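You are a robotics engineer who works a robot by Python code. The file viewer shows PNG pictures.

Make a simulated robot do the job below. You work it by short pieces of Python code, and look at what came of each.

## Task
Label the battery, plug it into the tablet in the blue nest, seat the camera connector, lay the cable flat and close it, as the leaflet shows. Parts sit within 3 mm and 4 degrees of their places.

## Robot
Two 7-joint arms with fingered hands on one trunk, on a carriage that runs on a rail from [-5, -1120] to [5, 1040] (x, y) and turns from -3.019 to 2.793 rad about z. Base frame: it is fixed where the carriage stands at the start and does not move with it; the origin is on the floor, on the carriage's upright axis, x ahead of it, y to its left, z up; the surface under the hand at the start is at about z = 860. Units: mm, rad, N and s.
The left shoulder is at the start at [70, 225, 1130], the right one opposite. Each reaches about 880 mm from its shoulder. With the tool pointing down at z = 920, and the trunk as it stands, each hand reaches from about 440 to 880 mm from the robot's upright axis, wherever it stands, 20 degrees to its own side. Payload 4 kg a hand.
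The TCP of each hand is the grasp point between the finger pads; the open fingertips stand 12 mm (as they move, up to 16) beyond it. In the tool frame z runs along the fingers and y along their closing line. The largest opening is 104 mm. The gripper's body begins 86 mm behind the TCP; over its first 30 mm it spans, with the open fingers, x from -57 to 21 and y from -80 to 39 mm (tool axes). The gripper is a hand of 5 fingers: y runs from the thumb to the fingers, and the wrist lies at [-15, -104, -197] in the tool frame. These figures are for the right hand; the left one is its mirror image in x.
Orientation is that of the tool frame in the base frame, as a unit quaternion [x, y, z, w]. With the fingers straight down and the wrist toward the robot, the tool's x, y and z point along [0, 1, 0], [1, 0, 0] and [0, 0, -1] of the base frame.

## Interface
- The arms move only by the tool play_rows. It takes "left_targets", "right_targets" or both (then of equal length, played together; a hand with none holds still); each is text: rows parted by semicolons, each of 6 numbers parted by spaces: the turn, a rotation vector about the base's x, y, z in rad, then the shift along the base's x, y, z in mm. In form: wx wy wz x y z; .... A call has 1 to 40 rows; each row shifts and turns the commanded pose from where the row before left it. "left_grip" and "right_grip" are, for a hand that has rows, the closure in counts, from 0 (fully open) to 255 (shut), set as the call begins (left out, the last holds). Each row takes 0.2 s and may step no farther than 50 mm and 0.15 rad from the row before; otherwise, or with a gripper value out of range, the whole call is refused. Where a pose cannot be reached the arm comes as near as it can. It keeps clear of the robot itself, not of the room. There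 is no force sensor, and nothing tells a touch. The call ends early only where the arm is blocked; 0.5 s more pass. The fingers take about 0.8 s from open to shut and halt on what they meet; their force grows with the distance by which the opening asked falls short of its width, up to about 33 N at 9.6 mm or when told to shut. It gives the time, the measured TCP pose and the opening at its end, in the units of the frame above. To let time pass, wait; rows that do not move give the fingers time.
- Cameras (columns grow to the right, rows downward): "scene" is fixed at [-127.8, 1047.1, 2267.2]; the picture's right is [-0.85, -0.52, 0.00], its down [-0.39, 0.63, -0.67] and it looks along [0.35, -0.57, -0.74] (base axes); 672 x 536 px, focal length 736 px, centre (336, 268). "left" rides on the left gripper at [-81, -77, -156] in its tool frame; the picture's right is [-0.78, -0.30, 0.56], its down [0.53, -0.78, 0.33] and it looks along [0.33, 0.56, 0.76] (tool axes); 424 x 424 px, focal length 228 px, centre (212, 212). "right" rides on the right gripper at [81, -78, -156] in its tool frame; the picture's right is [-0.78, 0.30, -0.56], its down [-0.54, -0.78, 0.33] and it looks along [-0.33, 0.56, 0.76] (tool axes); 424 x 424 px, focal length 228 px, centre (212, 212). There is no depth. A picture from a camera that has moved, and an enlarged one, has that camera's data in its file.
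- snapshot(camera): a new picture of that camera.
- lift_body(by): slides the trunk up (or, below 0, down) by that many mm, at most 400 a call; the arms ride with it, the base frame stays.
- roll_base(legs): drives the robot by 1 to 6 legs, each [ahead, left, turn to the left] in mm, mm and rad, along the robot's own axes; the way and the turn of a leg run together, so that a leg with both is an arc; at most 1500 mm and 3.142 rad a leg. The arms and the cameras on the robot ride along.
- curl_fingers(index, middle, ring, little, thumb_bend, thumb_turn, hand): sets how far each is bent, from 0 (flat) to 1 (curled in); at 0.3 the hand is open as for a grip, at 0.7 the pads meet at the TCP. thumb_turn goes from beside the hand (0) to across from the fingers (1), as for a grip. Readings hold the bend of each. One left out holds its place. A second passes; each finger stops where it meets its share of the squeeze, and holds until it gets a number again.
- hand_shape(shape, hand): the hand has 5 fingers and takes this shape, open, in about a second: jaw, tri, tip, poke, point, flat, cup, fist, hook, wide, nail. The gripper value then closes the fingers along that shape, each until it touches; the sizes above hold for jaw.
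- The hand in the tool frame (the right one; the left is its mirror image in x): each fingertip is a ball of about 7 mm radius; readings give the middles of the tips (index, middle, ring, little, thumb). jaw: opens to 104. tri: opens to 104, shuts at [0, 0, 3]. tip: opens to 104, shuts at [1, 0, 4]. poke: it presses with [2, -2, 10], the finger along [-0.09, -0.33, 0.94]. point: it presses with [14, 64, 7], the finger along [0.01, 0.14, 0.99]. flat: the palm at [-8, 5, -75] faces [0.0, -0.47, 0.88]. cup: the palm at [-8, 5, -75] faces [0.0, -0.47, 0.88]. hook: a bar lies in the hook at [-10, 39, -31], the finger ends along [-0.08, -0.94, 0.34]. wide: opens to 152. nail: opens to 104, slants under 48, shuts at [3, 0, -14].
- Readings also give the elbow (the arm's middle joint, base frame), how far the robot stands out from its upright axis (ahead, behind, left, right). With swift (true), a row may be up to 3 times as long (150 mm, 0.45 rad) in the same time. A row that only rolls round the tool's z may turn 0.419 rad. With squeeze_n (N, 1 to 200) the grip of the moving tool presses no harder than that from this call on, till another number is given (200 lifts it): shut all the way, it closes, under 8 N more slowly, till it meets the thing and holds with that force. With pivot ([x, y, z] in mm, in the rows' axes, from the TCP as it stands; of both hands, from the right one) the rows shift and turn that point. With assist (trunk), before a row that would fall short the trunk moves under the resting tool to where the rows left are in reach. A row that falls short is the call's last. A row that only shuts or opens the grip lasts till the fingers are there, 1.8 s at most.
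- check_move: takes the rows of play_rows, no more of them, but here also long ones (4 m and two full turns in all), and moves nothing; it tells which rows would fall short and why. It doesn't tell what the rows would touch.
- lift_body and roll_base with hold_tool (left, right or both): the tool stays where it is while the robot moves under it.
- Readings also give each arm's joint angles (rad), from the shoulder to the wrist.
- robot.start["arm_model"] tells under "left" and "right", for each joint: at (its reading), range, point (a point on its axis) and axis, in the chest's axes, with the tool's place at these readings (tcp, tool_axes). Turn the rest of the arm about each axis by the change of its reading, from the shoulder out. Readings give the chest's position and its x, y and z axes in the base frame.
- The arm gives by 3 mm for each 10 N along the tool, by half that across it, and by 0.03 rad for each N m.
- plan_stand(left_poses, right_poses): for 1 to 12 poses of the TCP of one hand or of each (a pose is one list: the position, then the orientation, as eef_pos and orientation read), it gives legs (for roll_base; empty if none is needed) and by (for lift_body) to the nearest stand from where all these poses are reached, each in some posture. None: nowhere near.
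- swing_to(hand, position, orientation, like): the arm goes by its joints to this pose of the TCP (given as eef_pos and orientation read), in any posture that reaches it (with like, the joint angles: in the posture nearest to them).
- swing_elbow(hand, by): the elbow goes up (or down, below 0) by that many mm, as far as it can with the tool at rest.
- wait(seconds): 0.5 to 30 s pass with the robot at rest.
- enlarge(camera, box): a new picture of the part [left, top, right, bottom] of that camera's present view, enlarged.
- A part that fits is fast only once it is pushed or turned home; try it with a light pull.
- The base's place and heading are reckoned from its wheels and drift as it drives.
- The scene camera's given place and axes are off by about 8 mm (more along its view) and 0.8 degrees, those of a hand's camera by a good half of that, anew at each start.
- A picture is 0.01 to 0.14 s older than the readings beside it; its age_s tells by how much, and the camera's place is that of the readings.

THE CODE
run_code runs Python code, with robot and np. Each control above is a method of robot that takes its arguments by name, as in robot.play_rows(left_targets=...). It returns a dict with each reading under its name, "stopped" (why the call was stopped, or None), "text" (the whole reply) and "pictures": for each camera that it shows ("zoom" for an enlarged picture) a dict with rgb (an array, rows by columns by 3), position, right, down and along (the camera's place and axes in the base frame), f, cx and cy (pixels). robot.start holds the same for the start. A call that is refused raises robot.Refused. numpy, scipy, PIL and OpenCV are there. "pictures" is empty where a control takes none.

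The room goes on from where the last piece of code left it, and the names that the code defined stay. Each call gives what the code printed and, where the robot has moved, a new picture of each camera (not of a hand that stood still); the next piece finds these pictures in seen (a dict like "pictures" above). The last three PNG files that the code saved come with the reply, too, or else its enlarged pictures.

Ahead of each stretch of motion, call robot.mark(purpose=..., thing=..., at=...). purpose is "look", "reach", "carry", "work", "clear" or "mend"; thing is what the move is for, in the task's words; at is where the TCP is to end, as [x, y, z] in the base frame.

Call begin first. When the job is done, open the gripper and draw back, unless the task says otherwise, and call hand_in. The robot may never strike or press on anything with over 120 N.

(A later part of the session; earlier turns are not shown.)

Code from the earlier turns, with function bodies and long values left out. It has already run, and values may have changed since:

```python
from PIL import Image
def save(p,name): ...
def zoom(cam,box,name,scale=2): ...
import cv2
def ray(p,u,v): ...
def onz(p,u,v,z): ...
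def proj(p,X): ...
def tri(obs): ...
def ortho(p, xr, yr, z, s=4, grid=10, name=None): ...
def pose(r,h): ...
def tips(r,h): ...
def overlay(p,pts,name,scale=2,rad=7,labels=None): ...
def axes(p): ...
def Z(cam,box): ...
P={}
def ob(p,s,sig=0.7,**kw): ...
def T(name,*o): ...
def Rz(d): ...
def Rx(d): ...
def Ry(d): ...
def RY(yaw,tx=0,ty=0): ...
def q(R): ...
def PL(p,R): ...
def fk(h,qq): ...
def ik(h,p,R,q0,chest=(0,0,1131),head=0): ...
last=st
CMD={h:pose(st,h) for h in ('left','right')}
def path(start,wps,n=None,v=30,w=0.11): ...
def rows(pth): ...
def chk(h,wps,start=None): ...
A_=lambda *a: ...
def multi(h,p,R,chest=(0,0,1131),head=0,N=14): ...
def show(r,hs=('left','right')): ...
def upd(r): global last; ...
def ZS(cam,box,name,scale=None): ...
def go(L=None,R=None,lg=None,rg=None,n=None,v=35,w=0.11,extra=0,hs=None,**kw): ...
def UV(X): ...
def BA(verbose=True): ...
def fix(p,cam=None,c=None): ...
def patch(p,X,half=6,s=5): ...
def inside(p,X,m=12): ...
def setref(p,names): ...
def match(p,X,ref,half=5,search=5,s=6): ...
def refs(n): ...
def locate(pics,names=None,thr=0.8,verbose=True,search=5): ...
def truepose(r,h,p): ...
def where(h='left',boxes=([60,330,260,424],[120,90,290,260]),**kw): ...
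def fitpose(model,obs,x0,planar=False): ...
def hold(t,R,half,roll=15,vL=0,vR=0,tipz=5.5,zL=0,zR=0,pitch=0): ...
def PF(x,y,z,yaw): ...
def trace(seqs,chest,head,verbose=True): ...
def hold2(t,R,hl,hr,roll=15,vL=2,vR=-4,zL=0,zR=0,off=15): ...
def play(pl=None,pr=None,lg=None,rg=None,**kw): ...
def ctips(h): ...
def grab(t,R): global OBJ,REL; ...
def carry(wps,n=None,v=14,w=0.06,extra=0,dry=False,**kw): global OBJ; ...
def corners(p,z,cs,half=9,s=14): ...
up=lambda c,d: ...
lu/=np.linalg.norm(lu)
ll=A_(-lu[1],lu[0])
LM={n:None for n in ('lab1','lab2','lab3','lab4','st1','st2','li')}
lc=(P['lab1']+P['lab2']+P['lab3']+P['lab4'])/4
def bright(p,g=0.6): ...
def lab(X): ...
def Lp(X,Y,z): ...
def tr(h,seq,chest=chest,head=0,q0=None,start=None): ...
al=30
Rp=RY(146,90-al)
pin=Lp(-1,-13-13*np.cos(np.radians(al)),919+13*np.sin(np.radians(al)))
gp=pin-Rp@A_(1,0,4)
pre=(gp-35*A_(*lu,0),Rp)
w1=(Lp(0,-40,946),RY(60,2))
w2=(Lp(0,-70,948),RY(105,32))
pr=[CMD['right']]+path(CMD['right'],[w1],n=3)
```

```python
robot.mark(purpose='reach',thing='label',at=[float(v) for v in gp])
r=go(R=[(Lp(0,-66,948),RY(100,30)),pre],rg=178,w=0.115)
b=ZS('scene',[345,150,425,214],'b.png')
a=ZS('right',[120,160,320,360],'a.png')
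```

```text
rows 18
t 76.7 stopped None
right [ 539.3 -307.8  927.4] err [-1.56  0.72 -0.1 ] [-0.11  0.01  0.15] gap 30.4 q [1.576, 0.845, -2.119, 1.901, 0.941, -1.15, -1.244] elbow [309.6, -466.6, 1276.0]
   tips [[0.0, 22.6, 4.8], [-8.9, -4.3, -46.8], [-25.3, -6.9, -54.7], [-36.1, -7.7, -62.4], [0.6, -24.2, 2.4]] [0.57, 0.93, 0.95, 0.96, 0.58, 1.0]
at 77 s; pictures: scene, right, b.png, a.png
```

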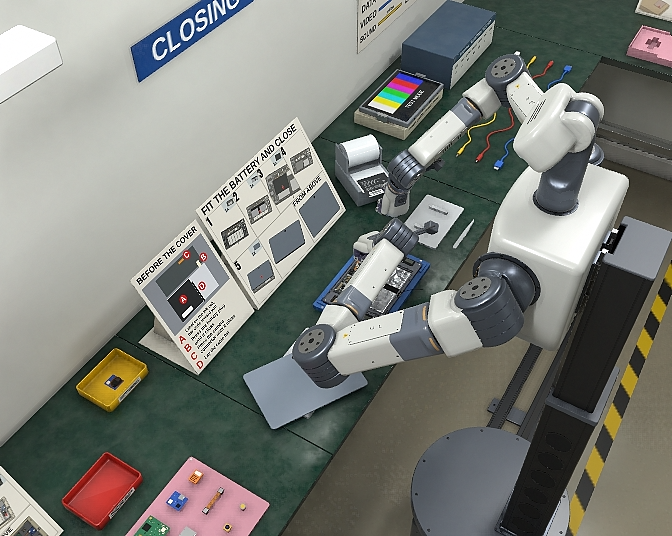

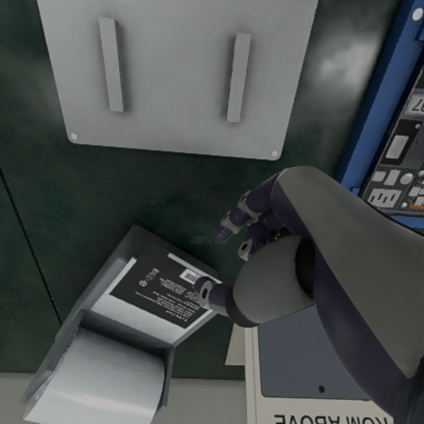

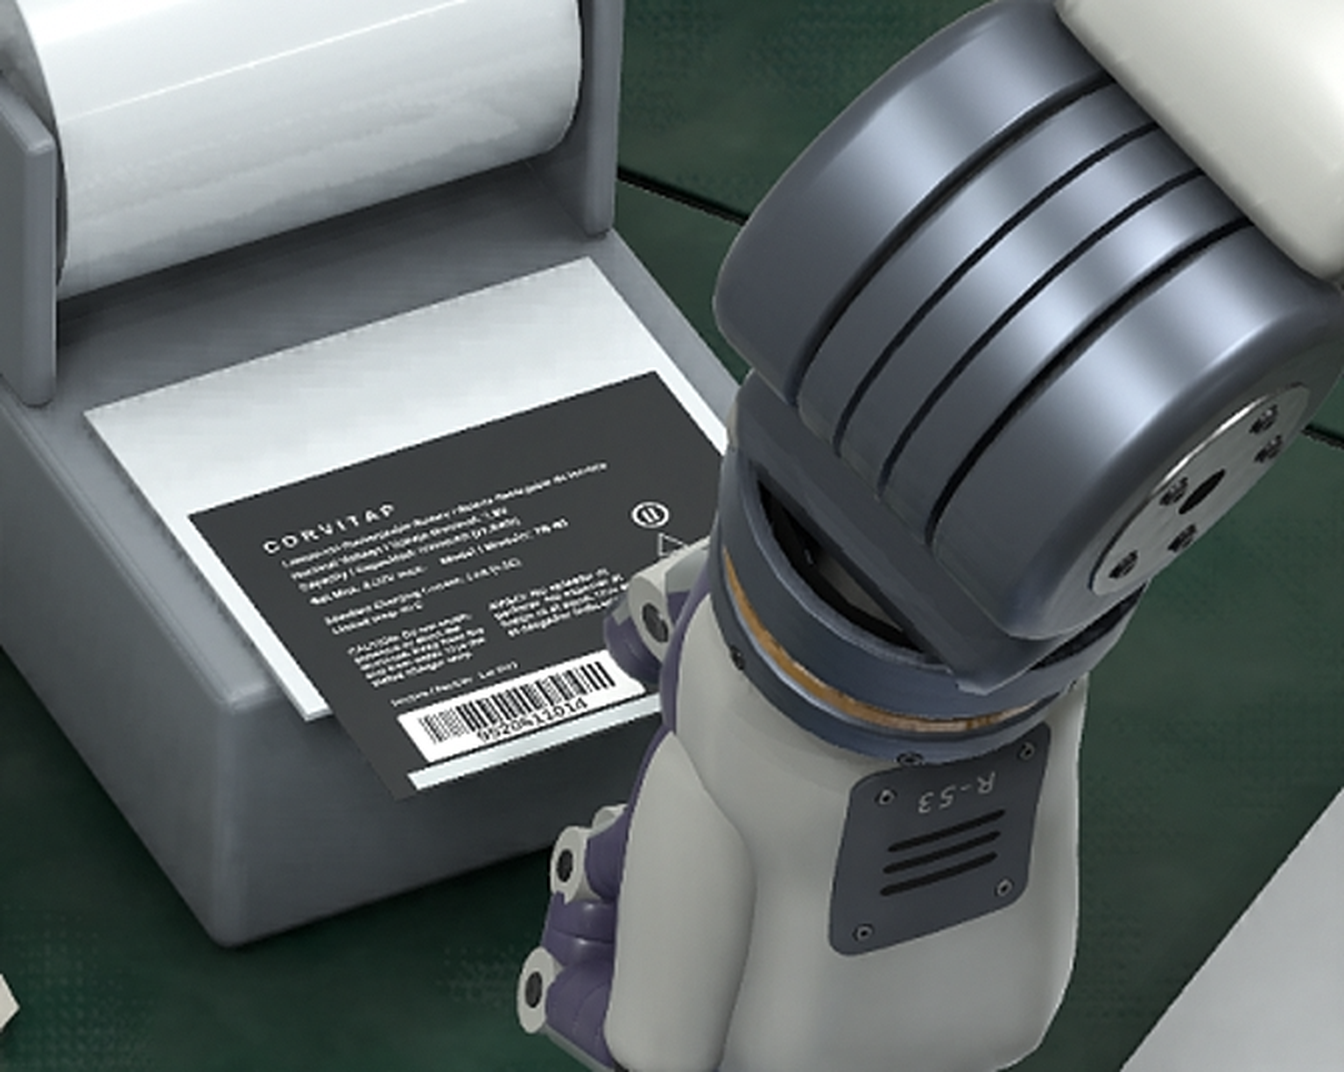

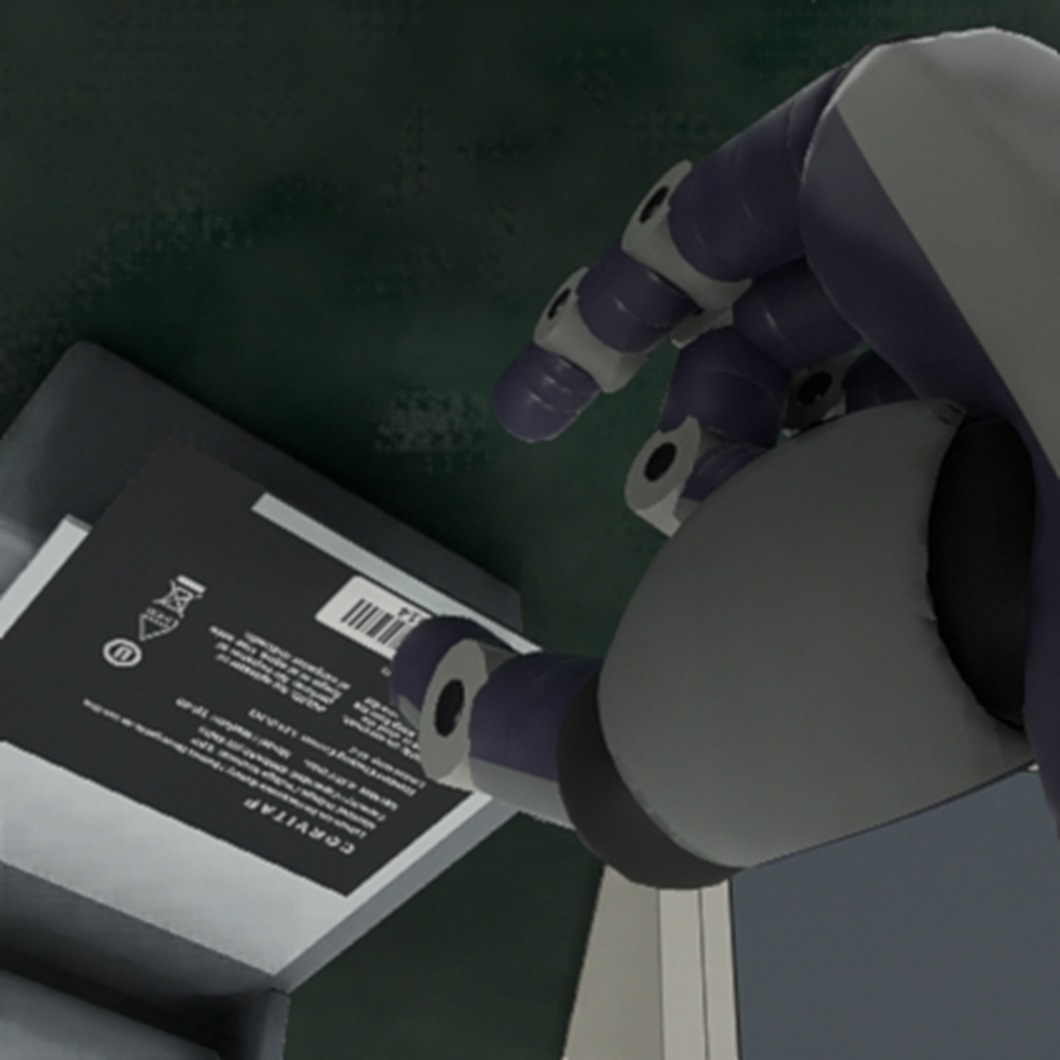

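```python
print(LM)
a=Z('right',[105,238,225,358]); 
Rl=Rz(-34-90)
cs=[Lp(x,y,919) for x,y in ((-44,-39),(44,-39),(44,39),(-44,39))]
overlay(bright(fix(a)),cs,'a.png',2.5,rad=1)
b=Z('scene',[352,168,396,203]); overlay(bright(fix(b)),cs,'b.png',2,rad=1)
def lortho(p,t,R,s=10,m=6):
    xs=(np.arange(int((88+2*m)*s))+.5)/s-44-m; ys=39+m-(np.arange(int((78+2*m)*s))+.5)/s
    X=t+xs[None,:,None]*R[:,0]+ys[:,None,None]*R[:,1]
    uv=(proj(p,X)-0.5).astype(np.float32); return cv2.remap(p['rgb'],uv[...,0],uv[...,1],cv2.INTER_CUBIC)
Image.fromarray(lortho(bright(fix(b)),A_(*lc[:2],919),Rl)).save('c.png')
labA,labB=a,b
```

```text
{'lab1': array([-43.97,  39.02,   0.  ]), 'lab2': array([43.97, 39.14,  0.  ]), 'lab3': array([ 43.96, -39.03,   0.  ]), 'lab4': array([-43.96, -39.13,   0.  ]), 'st1': array([-39.79, -38.14,   0.  ]), 'st2': array([ 26.13, -38.09,   0.  ]), 'li': array([26.02,  6.12,  0.  ])}
at 77 s; pictures: a.png, b.png, c.png
```

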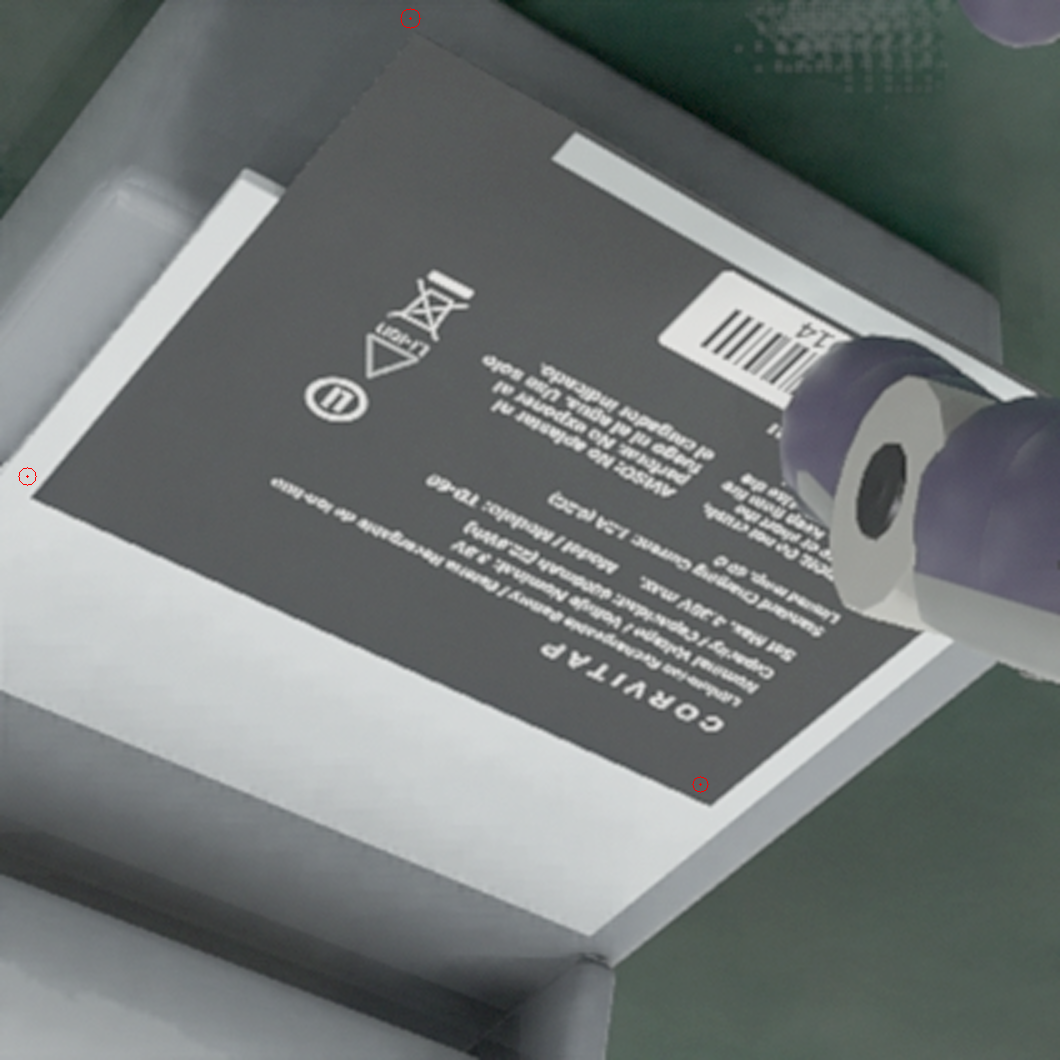

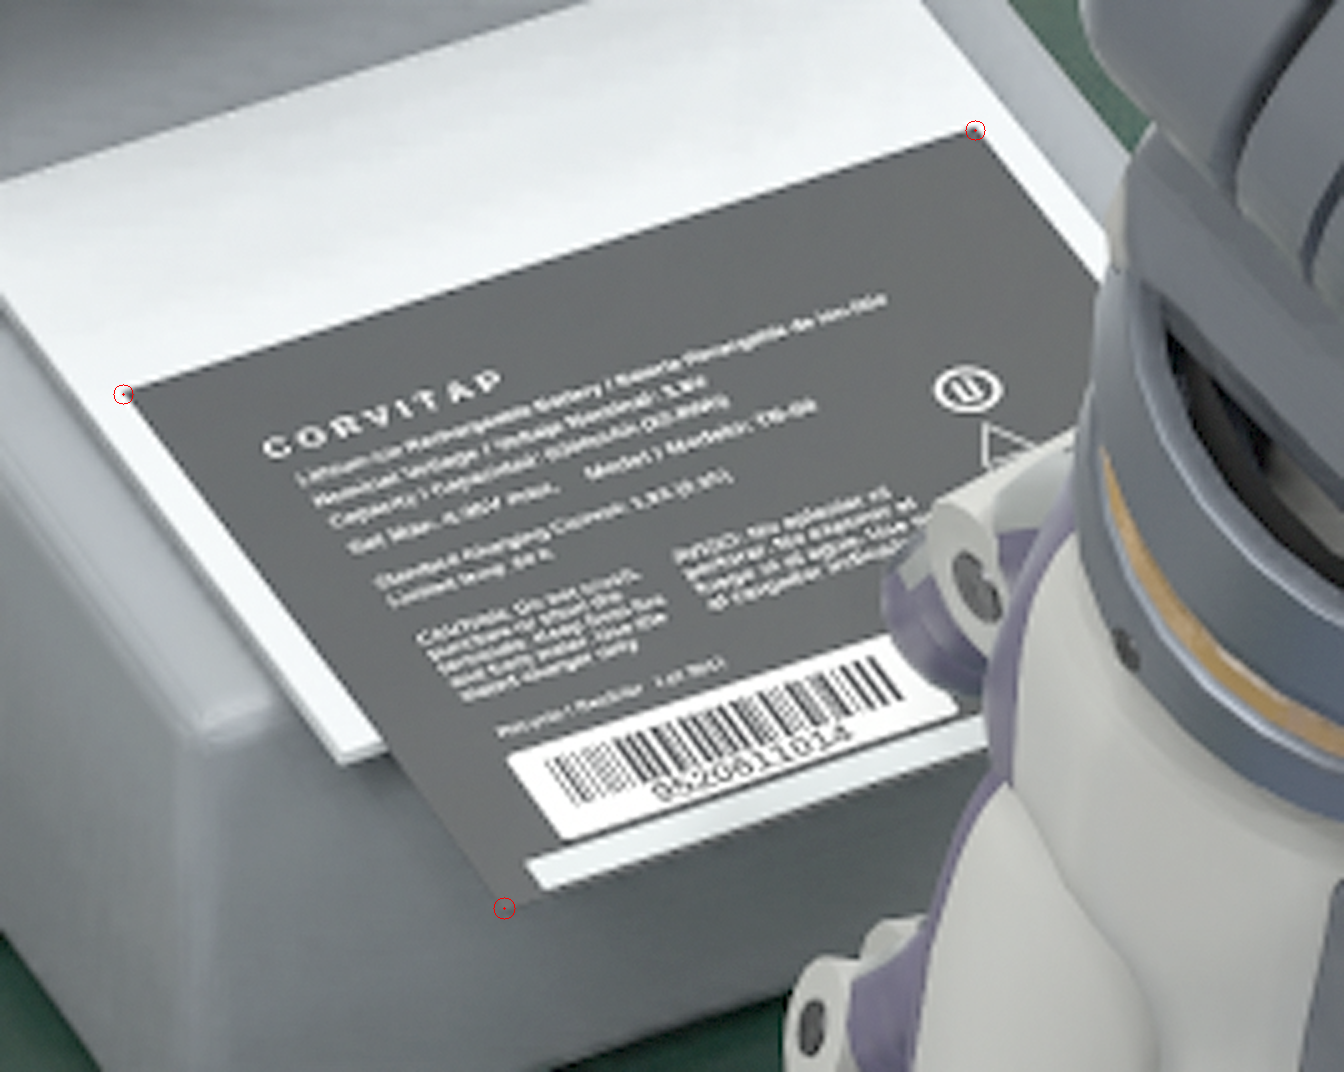

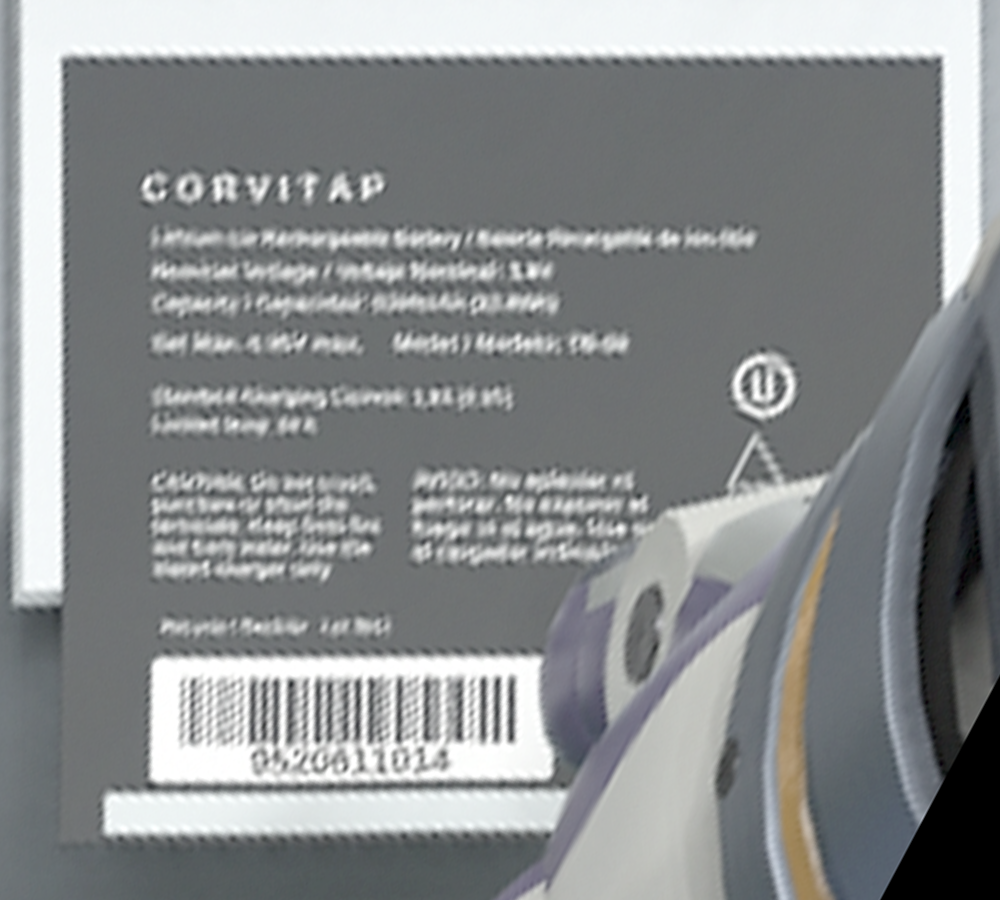

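```python
r=go(R=[(gp,Rp)],n=4)
r=play(None,[CMD['right']]*3,rg=255,squeeze_n=10)
b=ZS('scene',[348,160,408,208],'b.png')
a=ZS('right',[110,190,280,360],'a.png')
c=ZS('left',[205,0,305,100],'c.png')
```

```text
rows 4
t 78.0 stopped None
right [ 571.4 -326.7  927.2] err [ 1.52  1.39 -0.3 ] [-0.14 -0.03 -0.14] gap 30.4 q [1.592, 0.834, -2.126, 1.787, 1.004, -1.089, -1.346] elbow [311.8, -464.2, 1279.4]
   tips [[0.0, 22.6, 4.8], [-8.9, -4.3, -46.8], [-25.3, -6.9, -54.7], [-36.1, -7.7, -62.4], [0.6, -24.2, 2.4]] [0.57, 0.93, 0.95, 0.96, 0.58, 1.0]
t 79.7 stopped None
right [ 571.2 -326.8  927.4] err [ 1.32  1.29 -0.1 ] [-0.03  0.21 -0.05] gap 0.0 q [1.592, 0.834, -2.126, 1.787, 1.004, -1.087, -1.346] elbow [311.8, -464.2, 1279.4]
   tips [[2.2, 0.8, 3.0], [-8.6, -4.2, -50.5], [-25.5, -7.7, -57.0], [-36.3, -8.3, -64.4], [-0.3, -11.2, 2.8]] [0.7, 0.95, 0.96, 0.97, 0.69, 1.0]
at 80 s; pictures: scene, right, b.png, a.png, c.png
```

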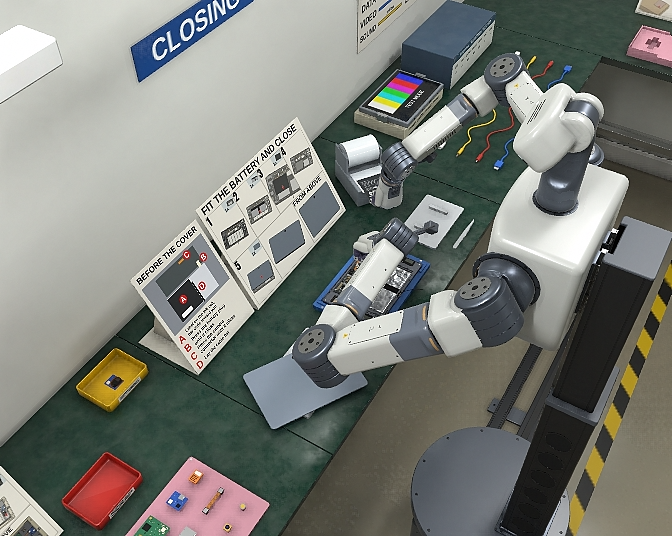

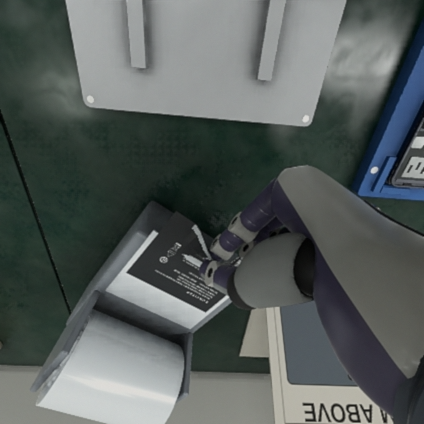

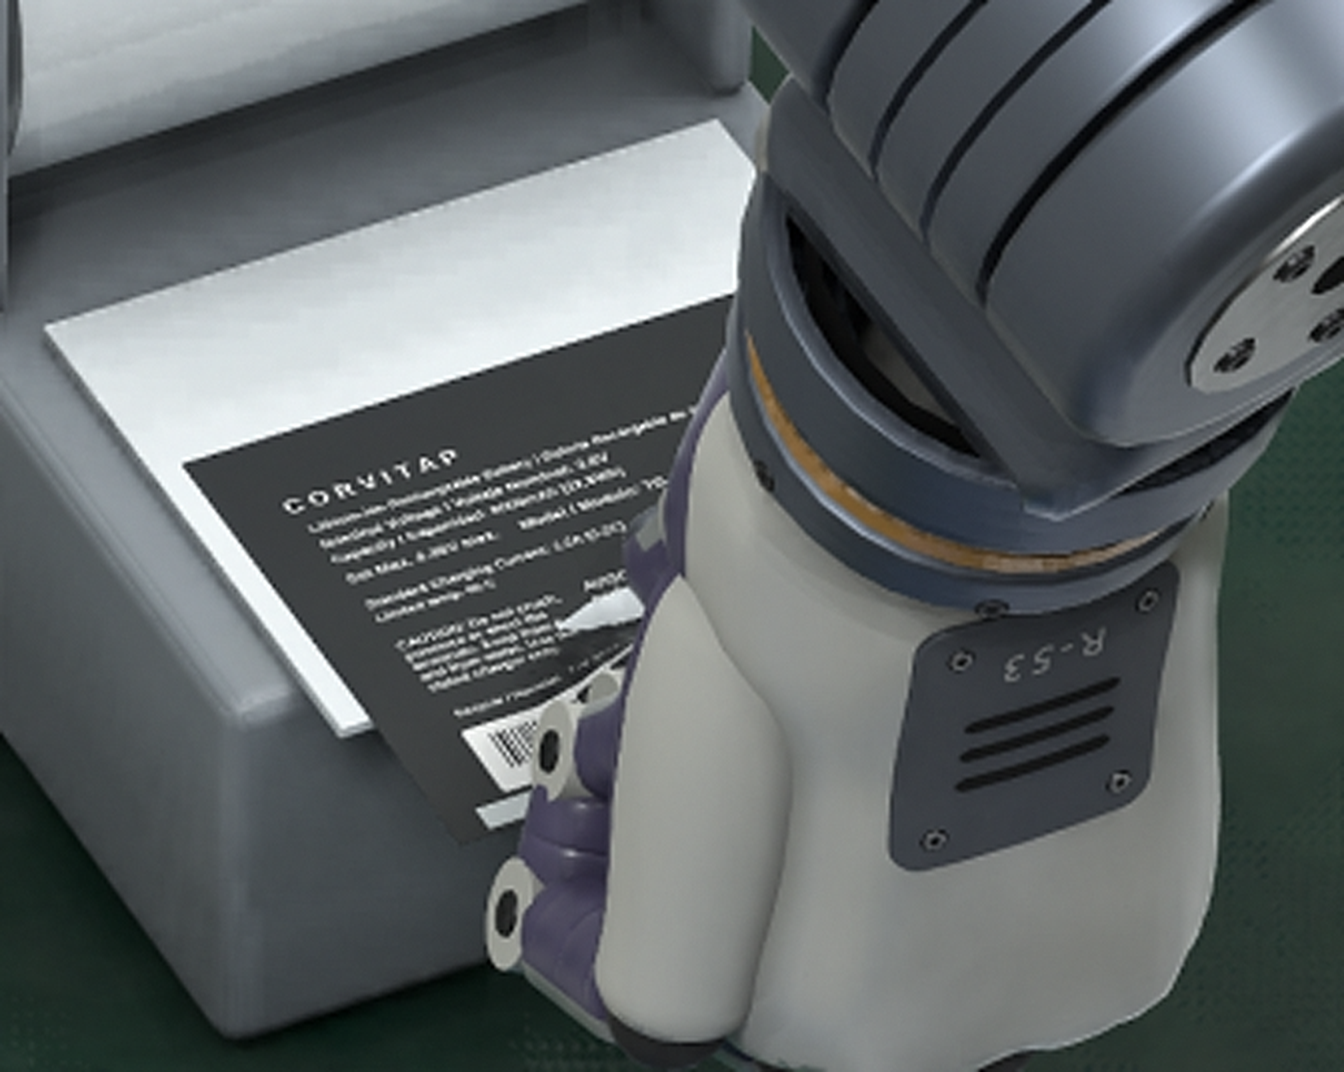

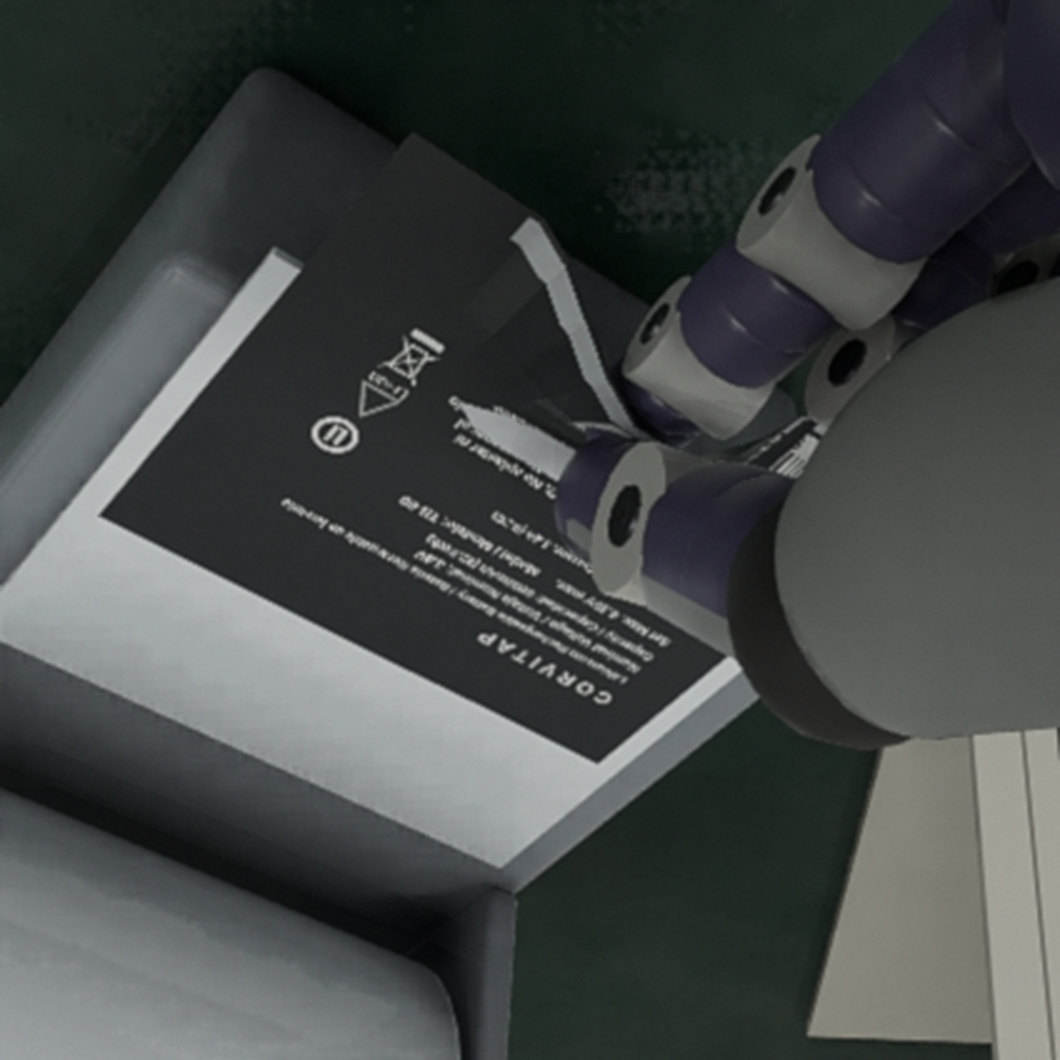

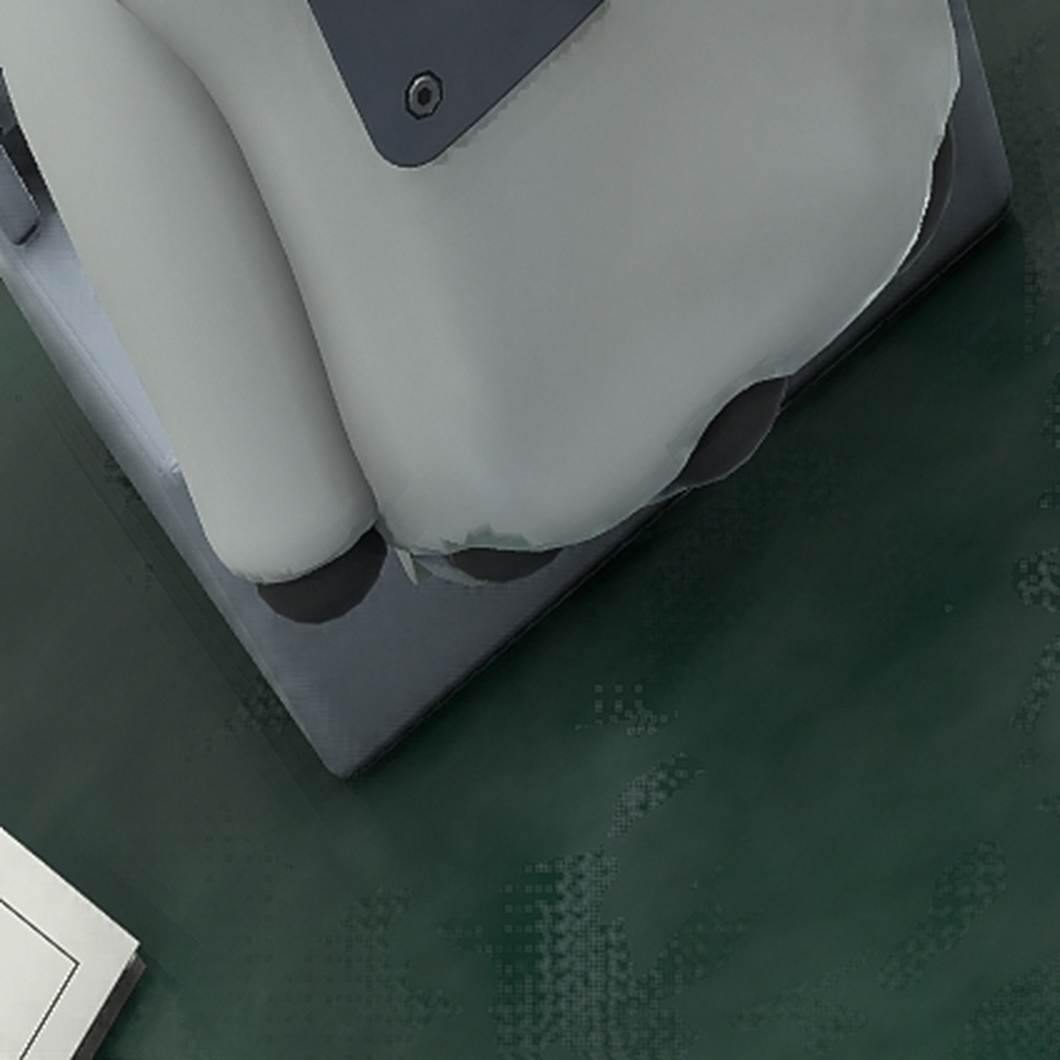

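```python
robot.mark(purpose='carry',thing='label',at=[385.,-23.,900.])
U=A_(*lu,0);ZZ=A_(0,0,1)
r=go(R=[(gp+3*U+8*ZZ,Rp),(gp+8*U+17*ZZ,Rp)],n=5)
b=ZS('scene',[348,155,408,203],'b.png')
a=ZS('right',[110,190,280,360],'a.png')
```

```text
rows 5
t 81.1 stopped None
right [ 576.  -331.6  943.9] err [-0.52  0.96 -0.6 ] [0.14 0.43 0.13] gap 0.0 q [1.62, 0.85, -2.114, 1.785, 1.045, -1.103, -1.391] elbow [307.4, -469.0, 1288.5]
   tips [[0.4, 7.3, 5.6], [-9.2, -2.2, -58.8], [-25.2, -5.0, -64.7], [-36.8, -5.9, -69.1], [-0.4, -6.3, 1.4]] [0.66, 1.0, 1.0, 1.0, 0.69, 1.0]
at 81 s; pictures: scene, right, b.png, a.png
```

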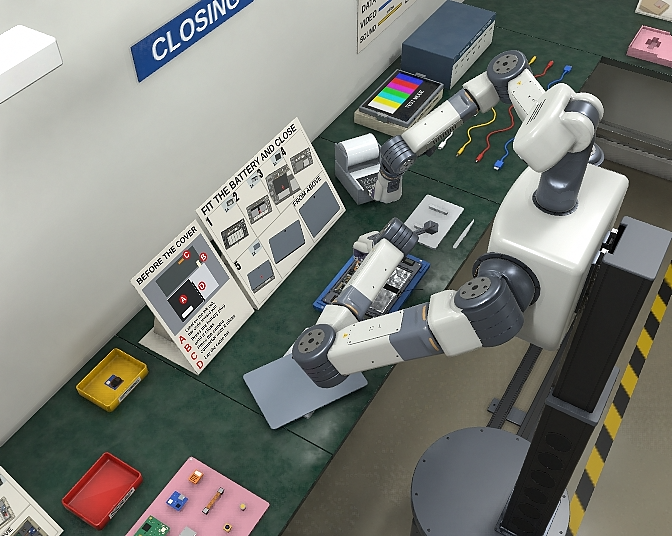

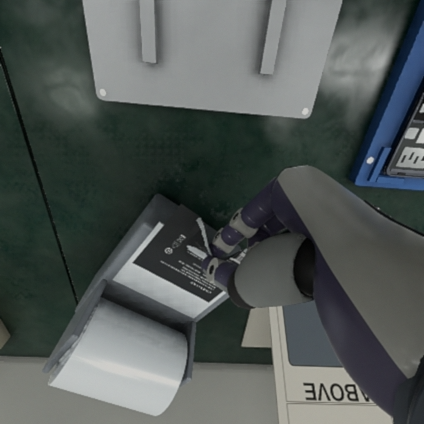

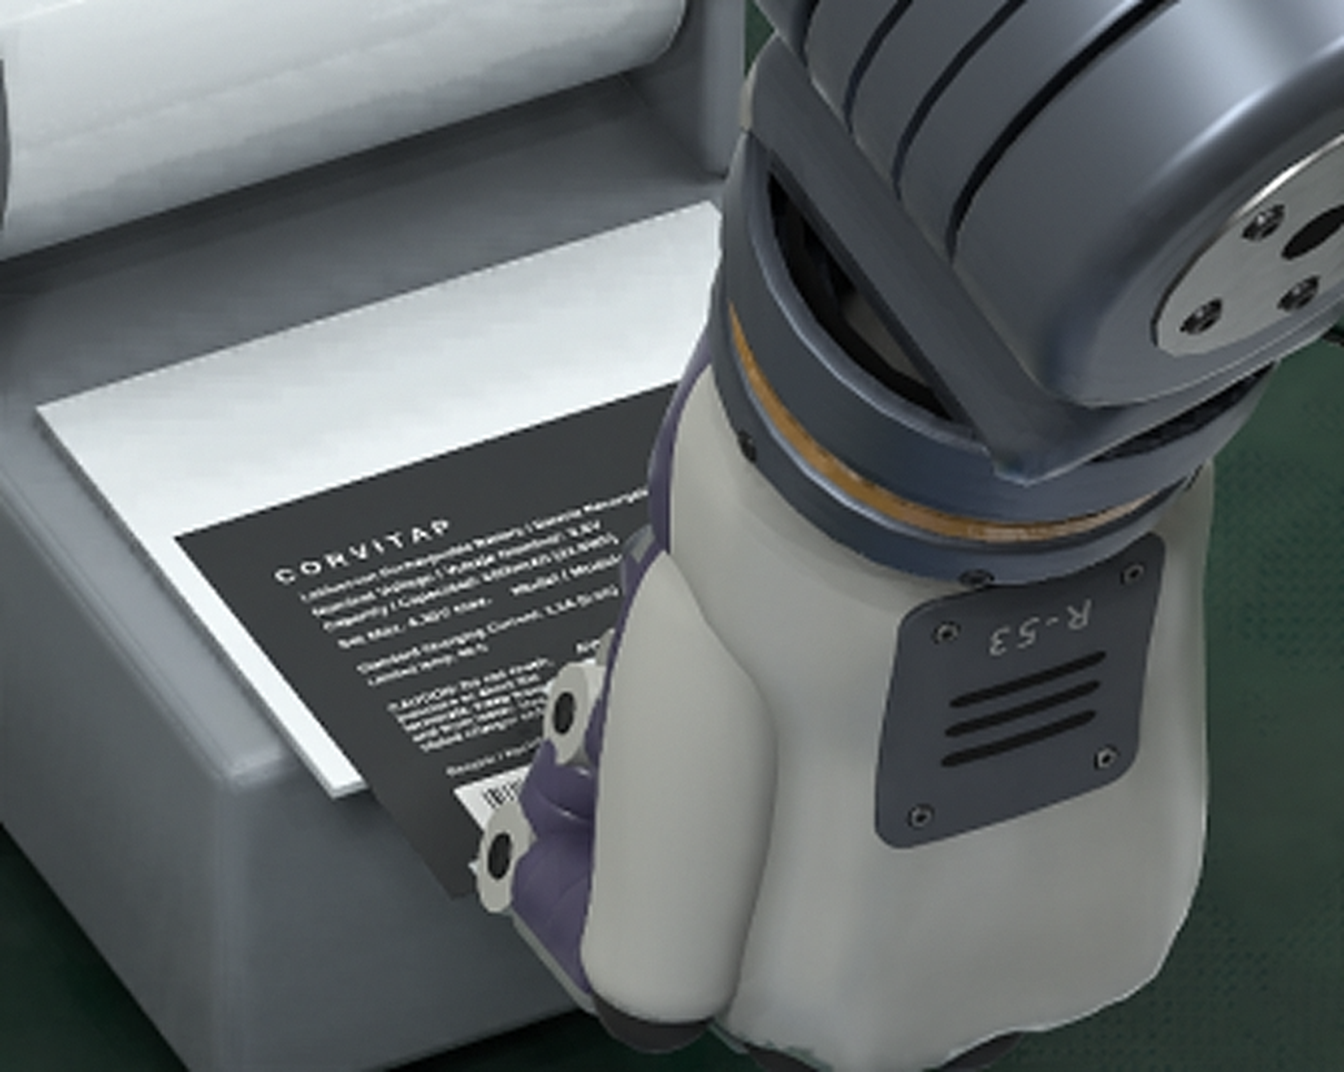

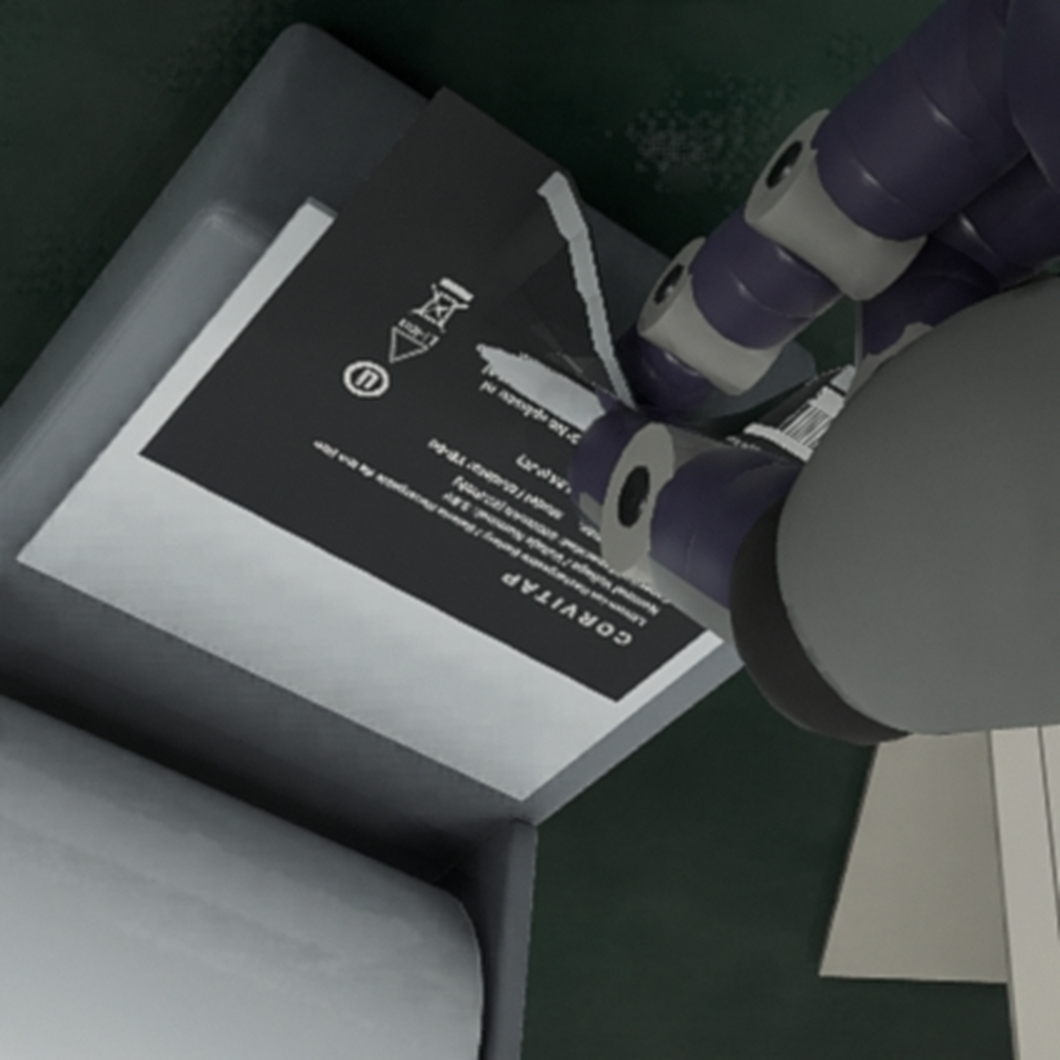

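```python
a=Z('right',[175,215,245,285])
ct=ctips('right'); print([lab(x) for x in ct[[0,4]]])
overlay(bright(fix(a)),ct[[0,4]],'a.png',2.5)
print(last['text'])
c=ZS('left',[0,0,424,424],'c.png')
```

```text
[array([ -1.6, -18.5, 935.4]), array([ -2.4, -15.4, 949.3])]
time_s: 81.1
left_eef_pos: [424.2, -45.4, 949.8]
left_orientation: [0.875, 0.485, -0.001, 0.001]
left_finger_gap: 17.3
left_shape: tip
left_bend: [0.61, 0.93, 0.95, 0.96, 0.63, 1.0]
left_fingertips: [[-0.4, 17.3, 4.0], [8.3, -4.1, -47.7], [25.2, -7.9, -55.1], [35.6, -8.0, -62.0], [-0.2, -18.6, 3.2]]
left_joint angles: [0.963, 0.405, -1.431, 2.084, 0.473, -1.396, 1.038]
left_elbow: [331.2, 341.0, 1103.0]
right_eef_pos: [576.0, -331.6, 943.9]
right_orientation: [-0.409, 0.766, -0.439, 0.233]
right_finger_gap: 0.0
right_shape: tip
right_bend: [0.66, 1.0, 1.0, 1.0, 0.69, 1.0]
right_fingertips: [[0.4, 7.3, 5.6], [-9.2, -2.2, -58.8], [-25.2, -5.0, -64.7], [-36.8, -5.9, -69.1], [-0.4, -6.3, 1.4]]
right_joint angles: [1.62, 0.85, -2.114, 1.785, 1.045, -1.103, -1.391]
right_elbow: [307.4, -469.0, 1288.5]
right joints allow a turn about the tool's z of: [5.585, -2.443]
trunk travel left (down, up): [-785.0, 155.0]
robot x, y, heading: [1.9, 1.1, 0.0]
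stands out: [593.0, 228.0, 1261.0, 1340.0]
chest position: [1.3, 0.8, 1286.0]
chest axes: [[1.0, 0.0, -0.0005], [0.0, 1.0, 0.0], [0.0005, 0.0, 1.0]]
at 81 s; pictures: a.png, c.png
```

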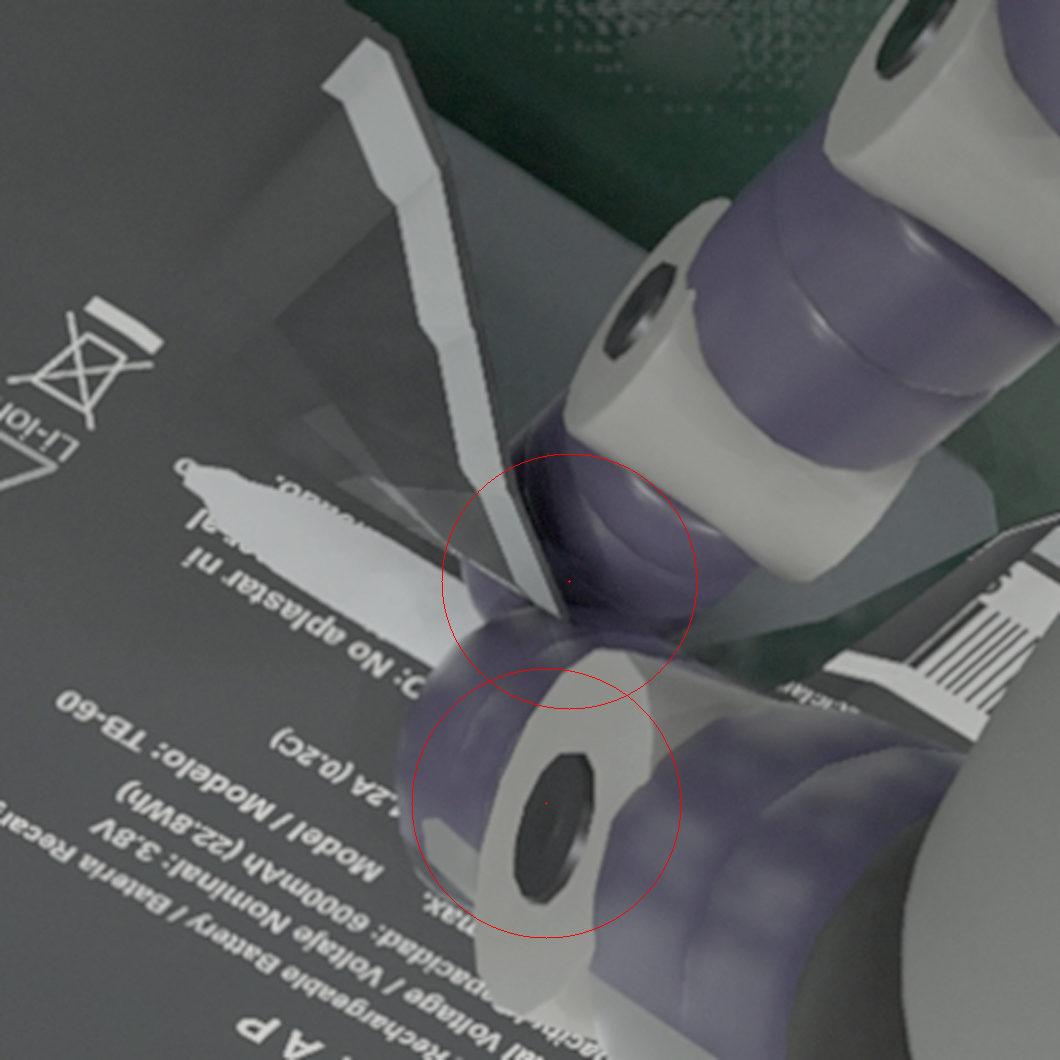

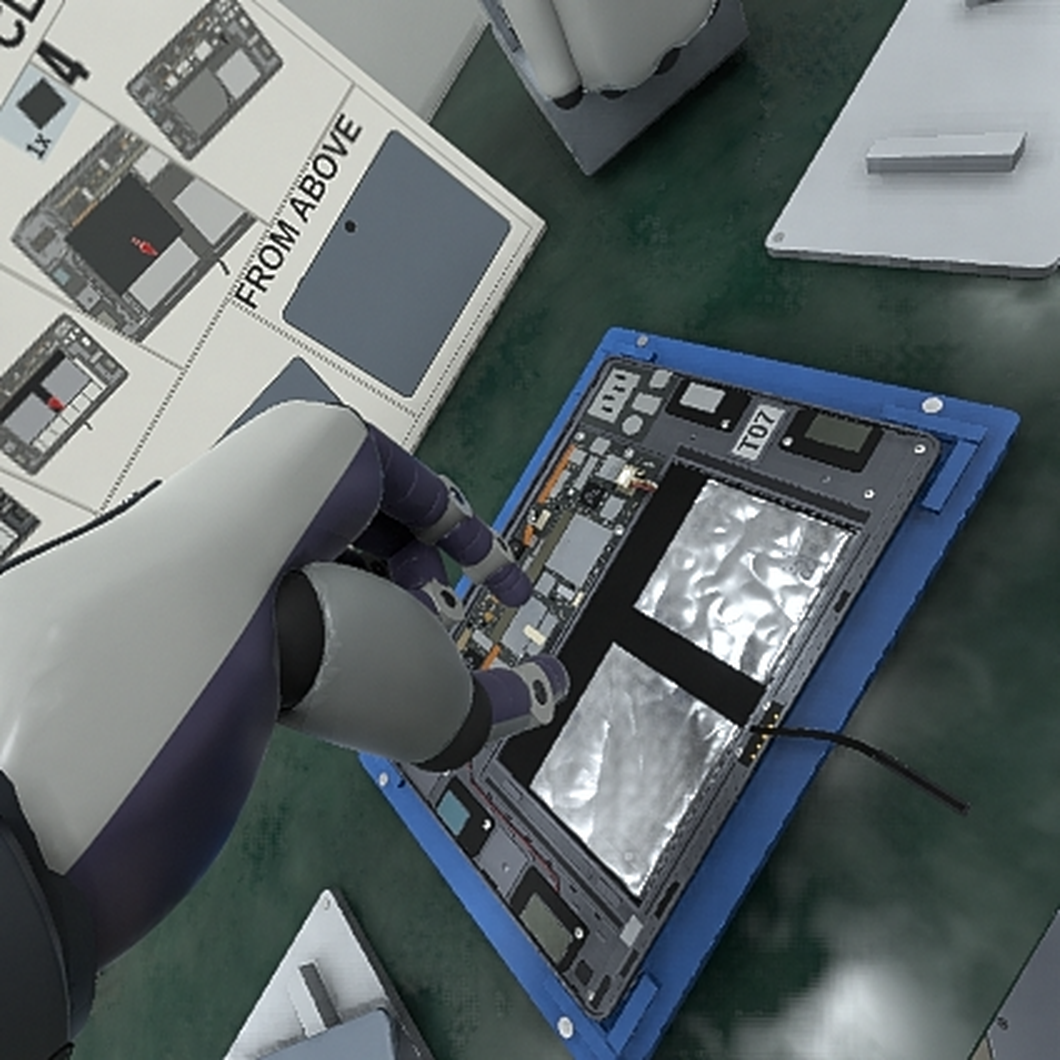

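```python
locate([Z('right',[212,0,424,212]),Z('right',[0,0,424,212])])
a=Z('right',[110,190,240,320]); b=Z('scene',[334,150,404,206])
overlay(bright(fix(a)),cs,'a.png',2.5,rad=1)
overlay(bright(fix(b)),cs,'b.png',2,rad=1)
c=ZS('left',[190,0,310,120],'c.png')
print([k for k in P if 'l' in k or 'd' in k]); print({k:lab(P[k]) for k in P if k.startswith('lin') or k.startswith('dis') or k.startswith('lab')})
```

```text
8 pts [('ndotFR', 1.8), ('bar2a', 0.7), ('bar2d', 0.3), ('ndotFR', 0.3), ('sdot', 0.2), ('bar1', 1.4), ('bar2a', 1.3), ('bar2d', 0.1)] [-0.02 -0.17  0.21] [-0.28 -0.81  1.15]
['cardBR', 'cardW', 'cardW2', 'dimple1', 'dimple2', 'dimple3', 'disc', 'lab1', 'lab2', 'lab3', 'lab4', 'lfBL', 'lfBR', 'li', 'li0', 'lin1', 'lin2', 'll0', 'lm0', 'lr0', 'lt', 'ndotFR', 'ndotNR', 'plug', 'sdot', 'bar2d', 'cdot', 'lin3', 'lin4', 'ndotFL', 'ndotNL', 'plug2']
{'disc': array([-104.5, -205.1,  878.7]), 'lab1': array([-44. ,  39. , 919.3]), 'lab2': array([ 44. ,  39.1, 919.2]), 'lab3': array([ 44. , -39. , 918.9]), 'lab4': array([-44. , -39.1, 918.9]), 'lin1': array([-47.9,  70.8, 919.1]), 'lin2': array([ 47.9,  71. , 919. ]), 'lin3': array([ 44.1, -14.1, 919. ]), 'lin4': array([-44.4, -14.3, 919. ])}
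at 81 s; pictures: a.png, b.png, c.png
```

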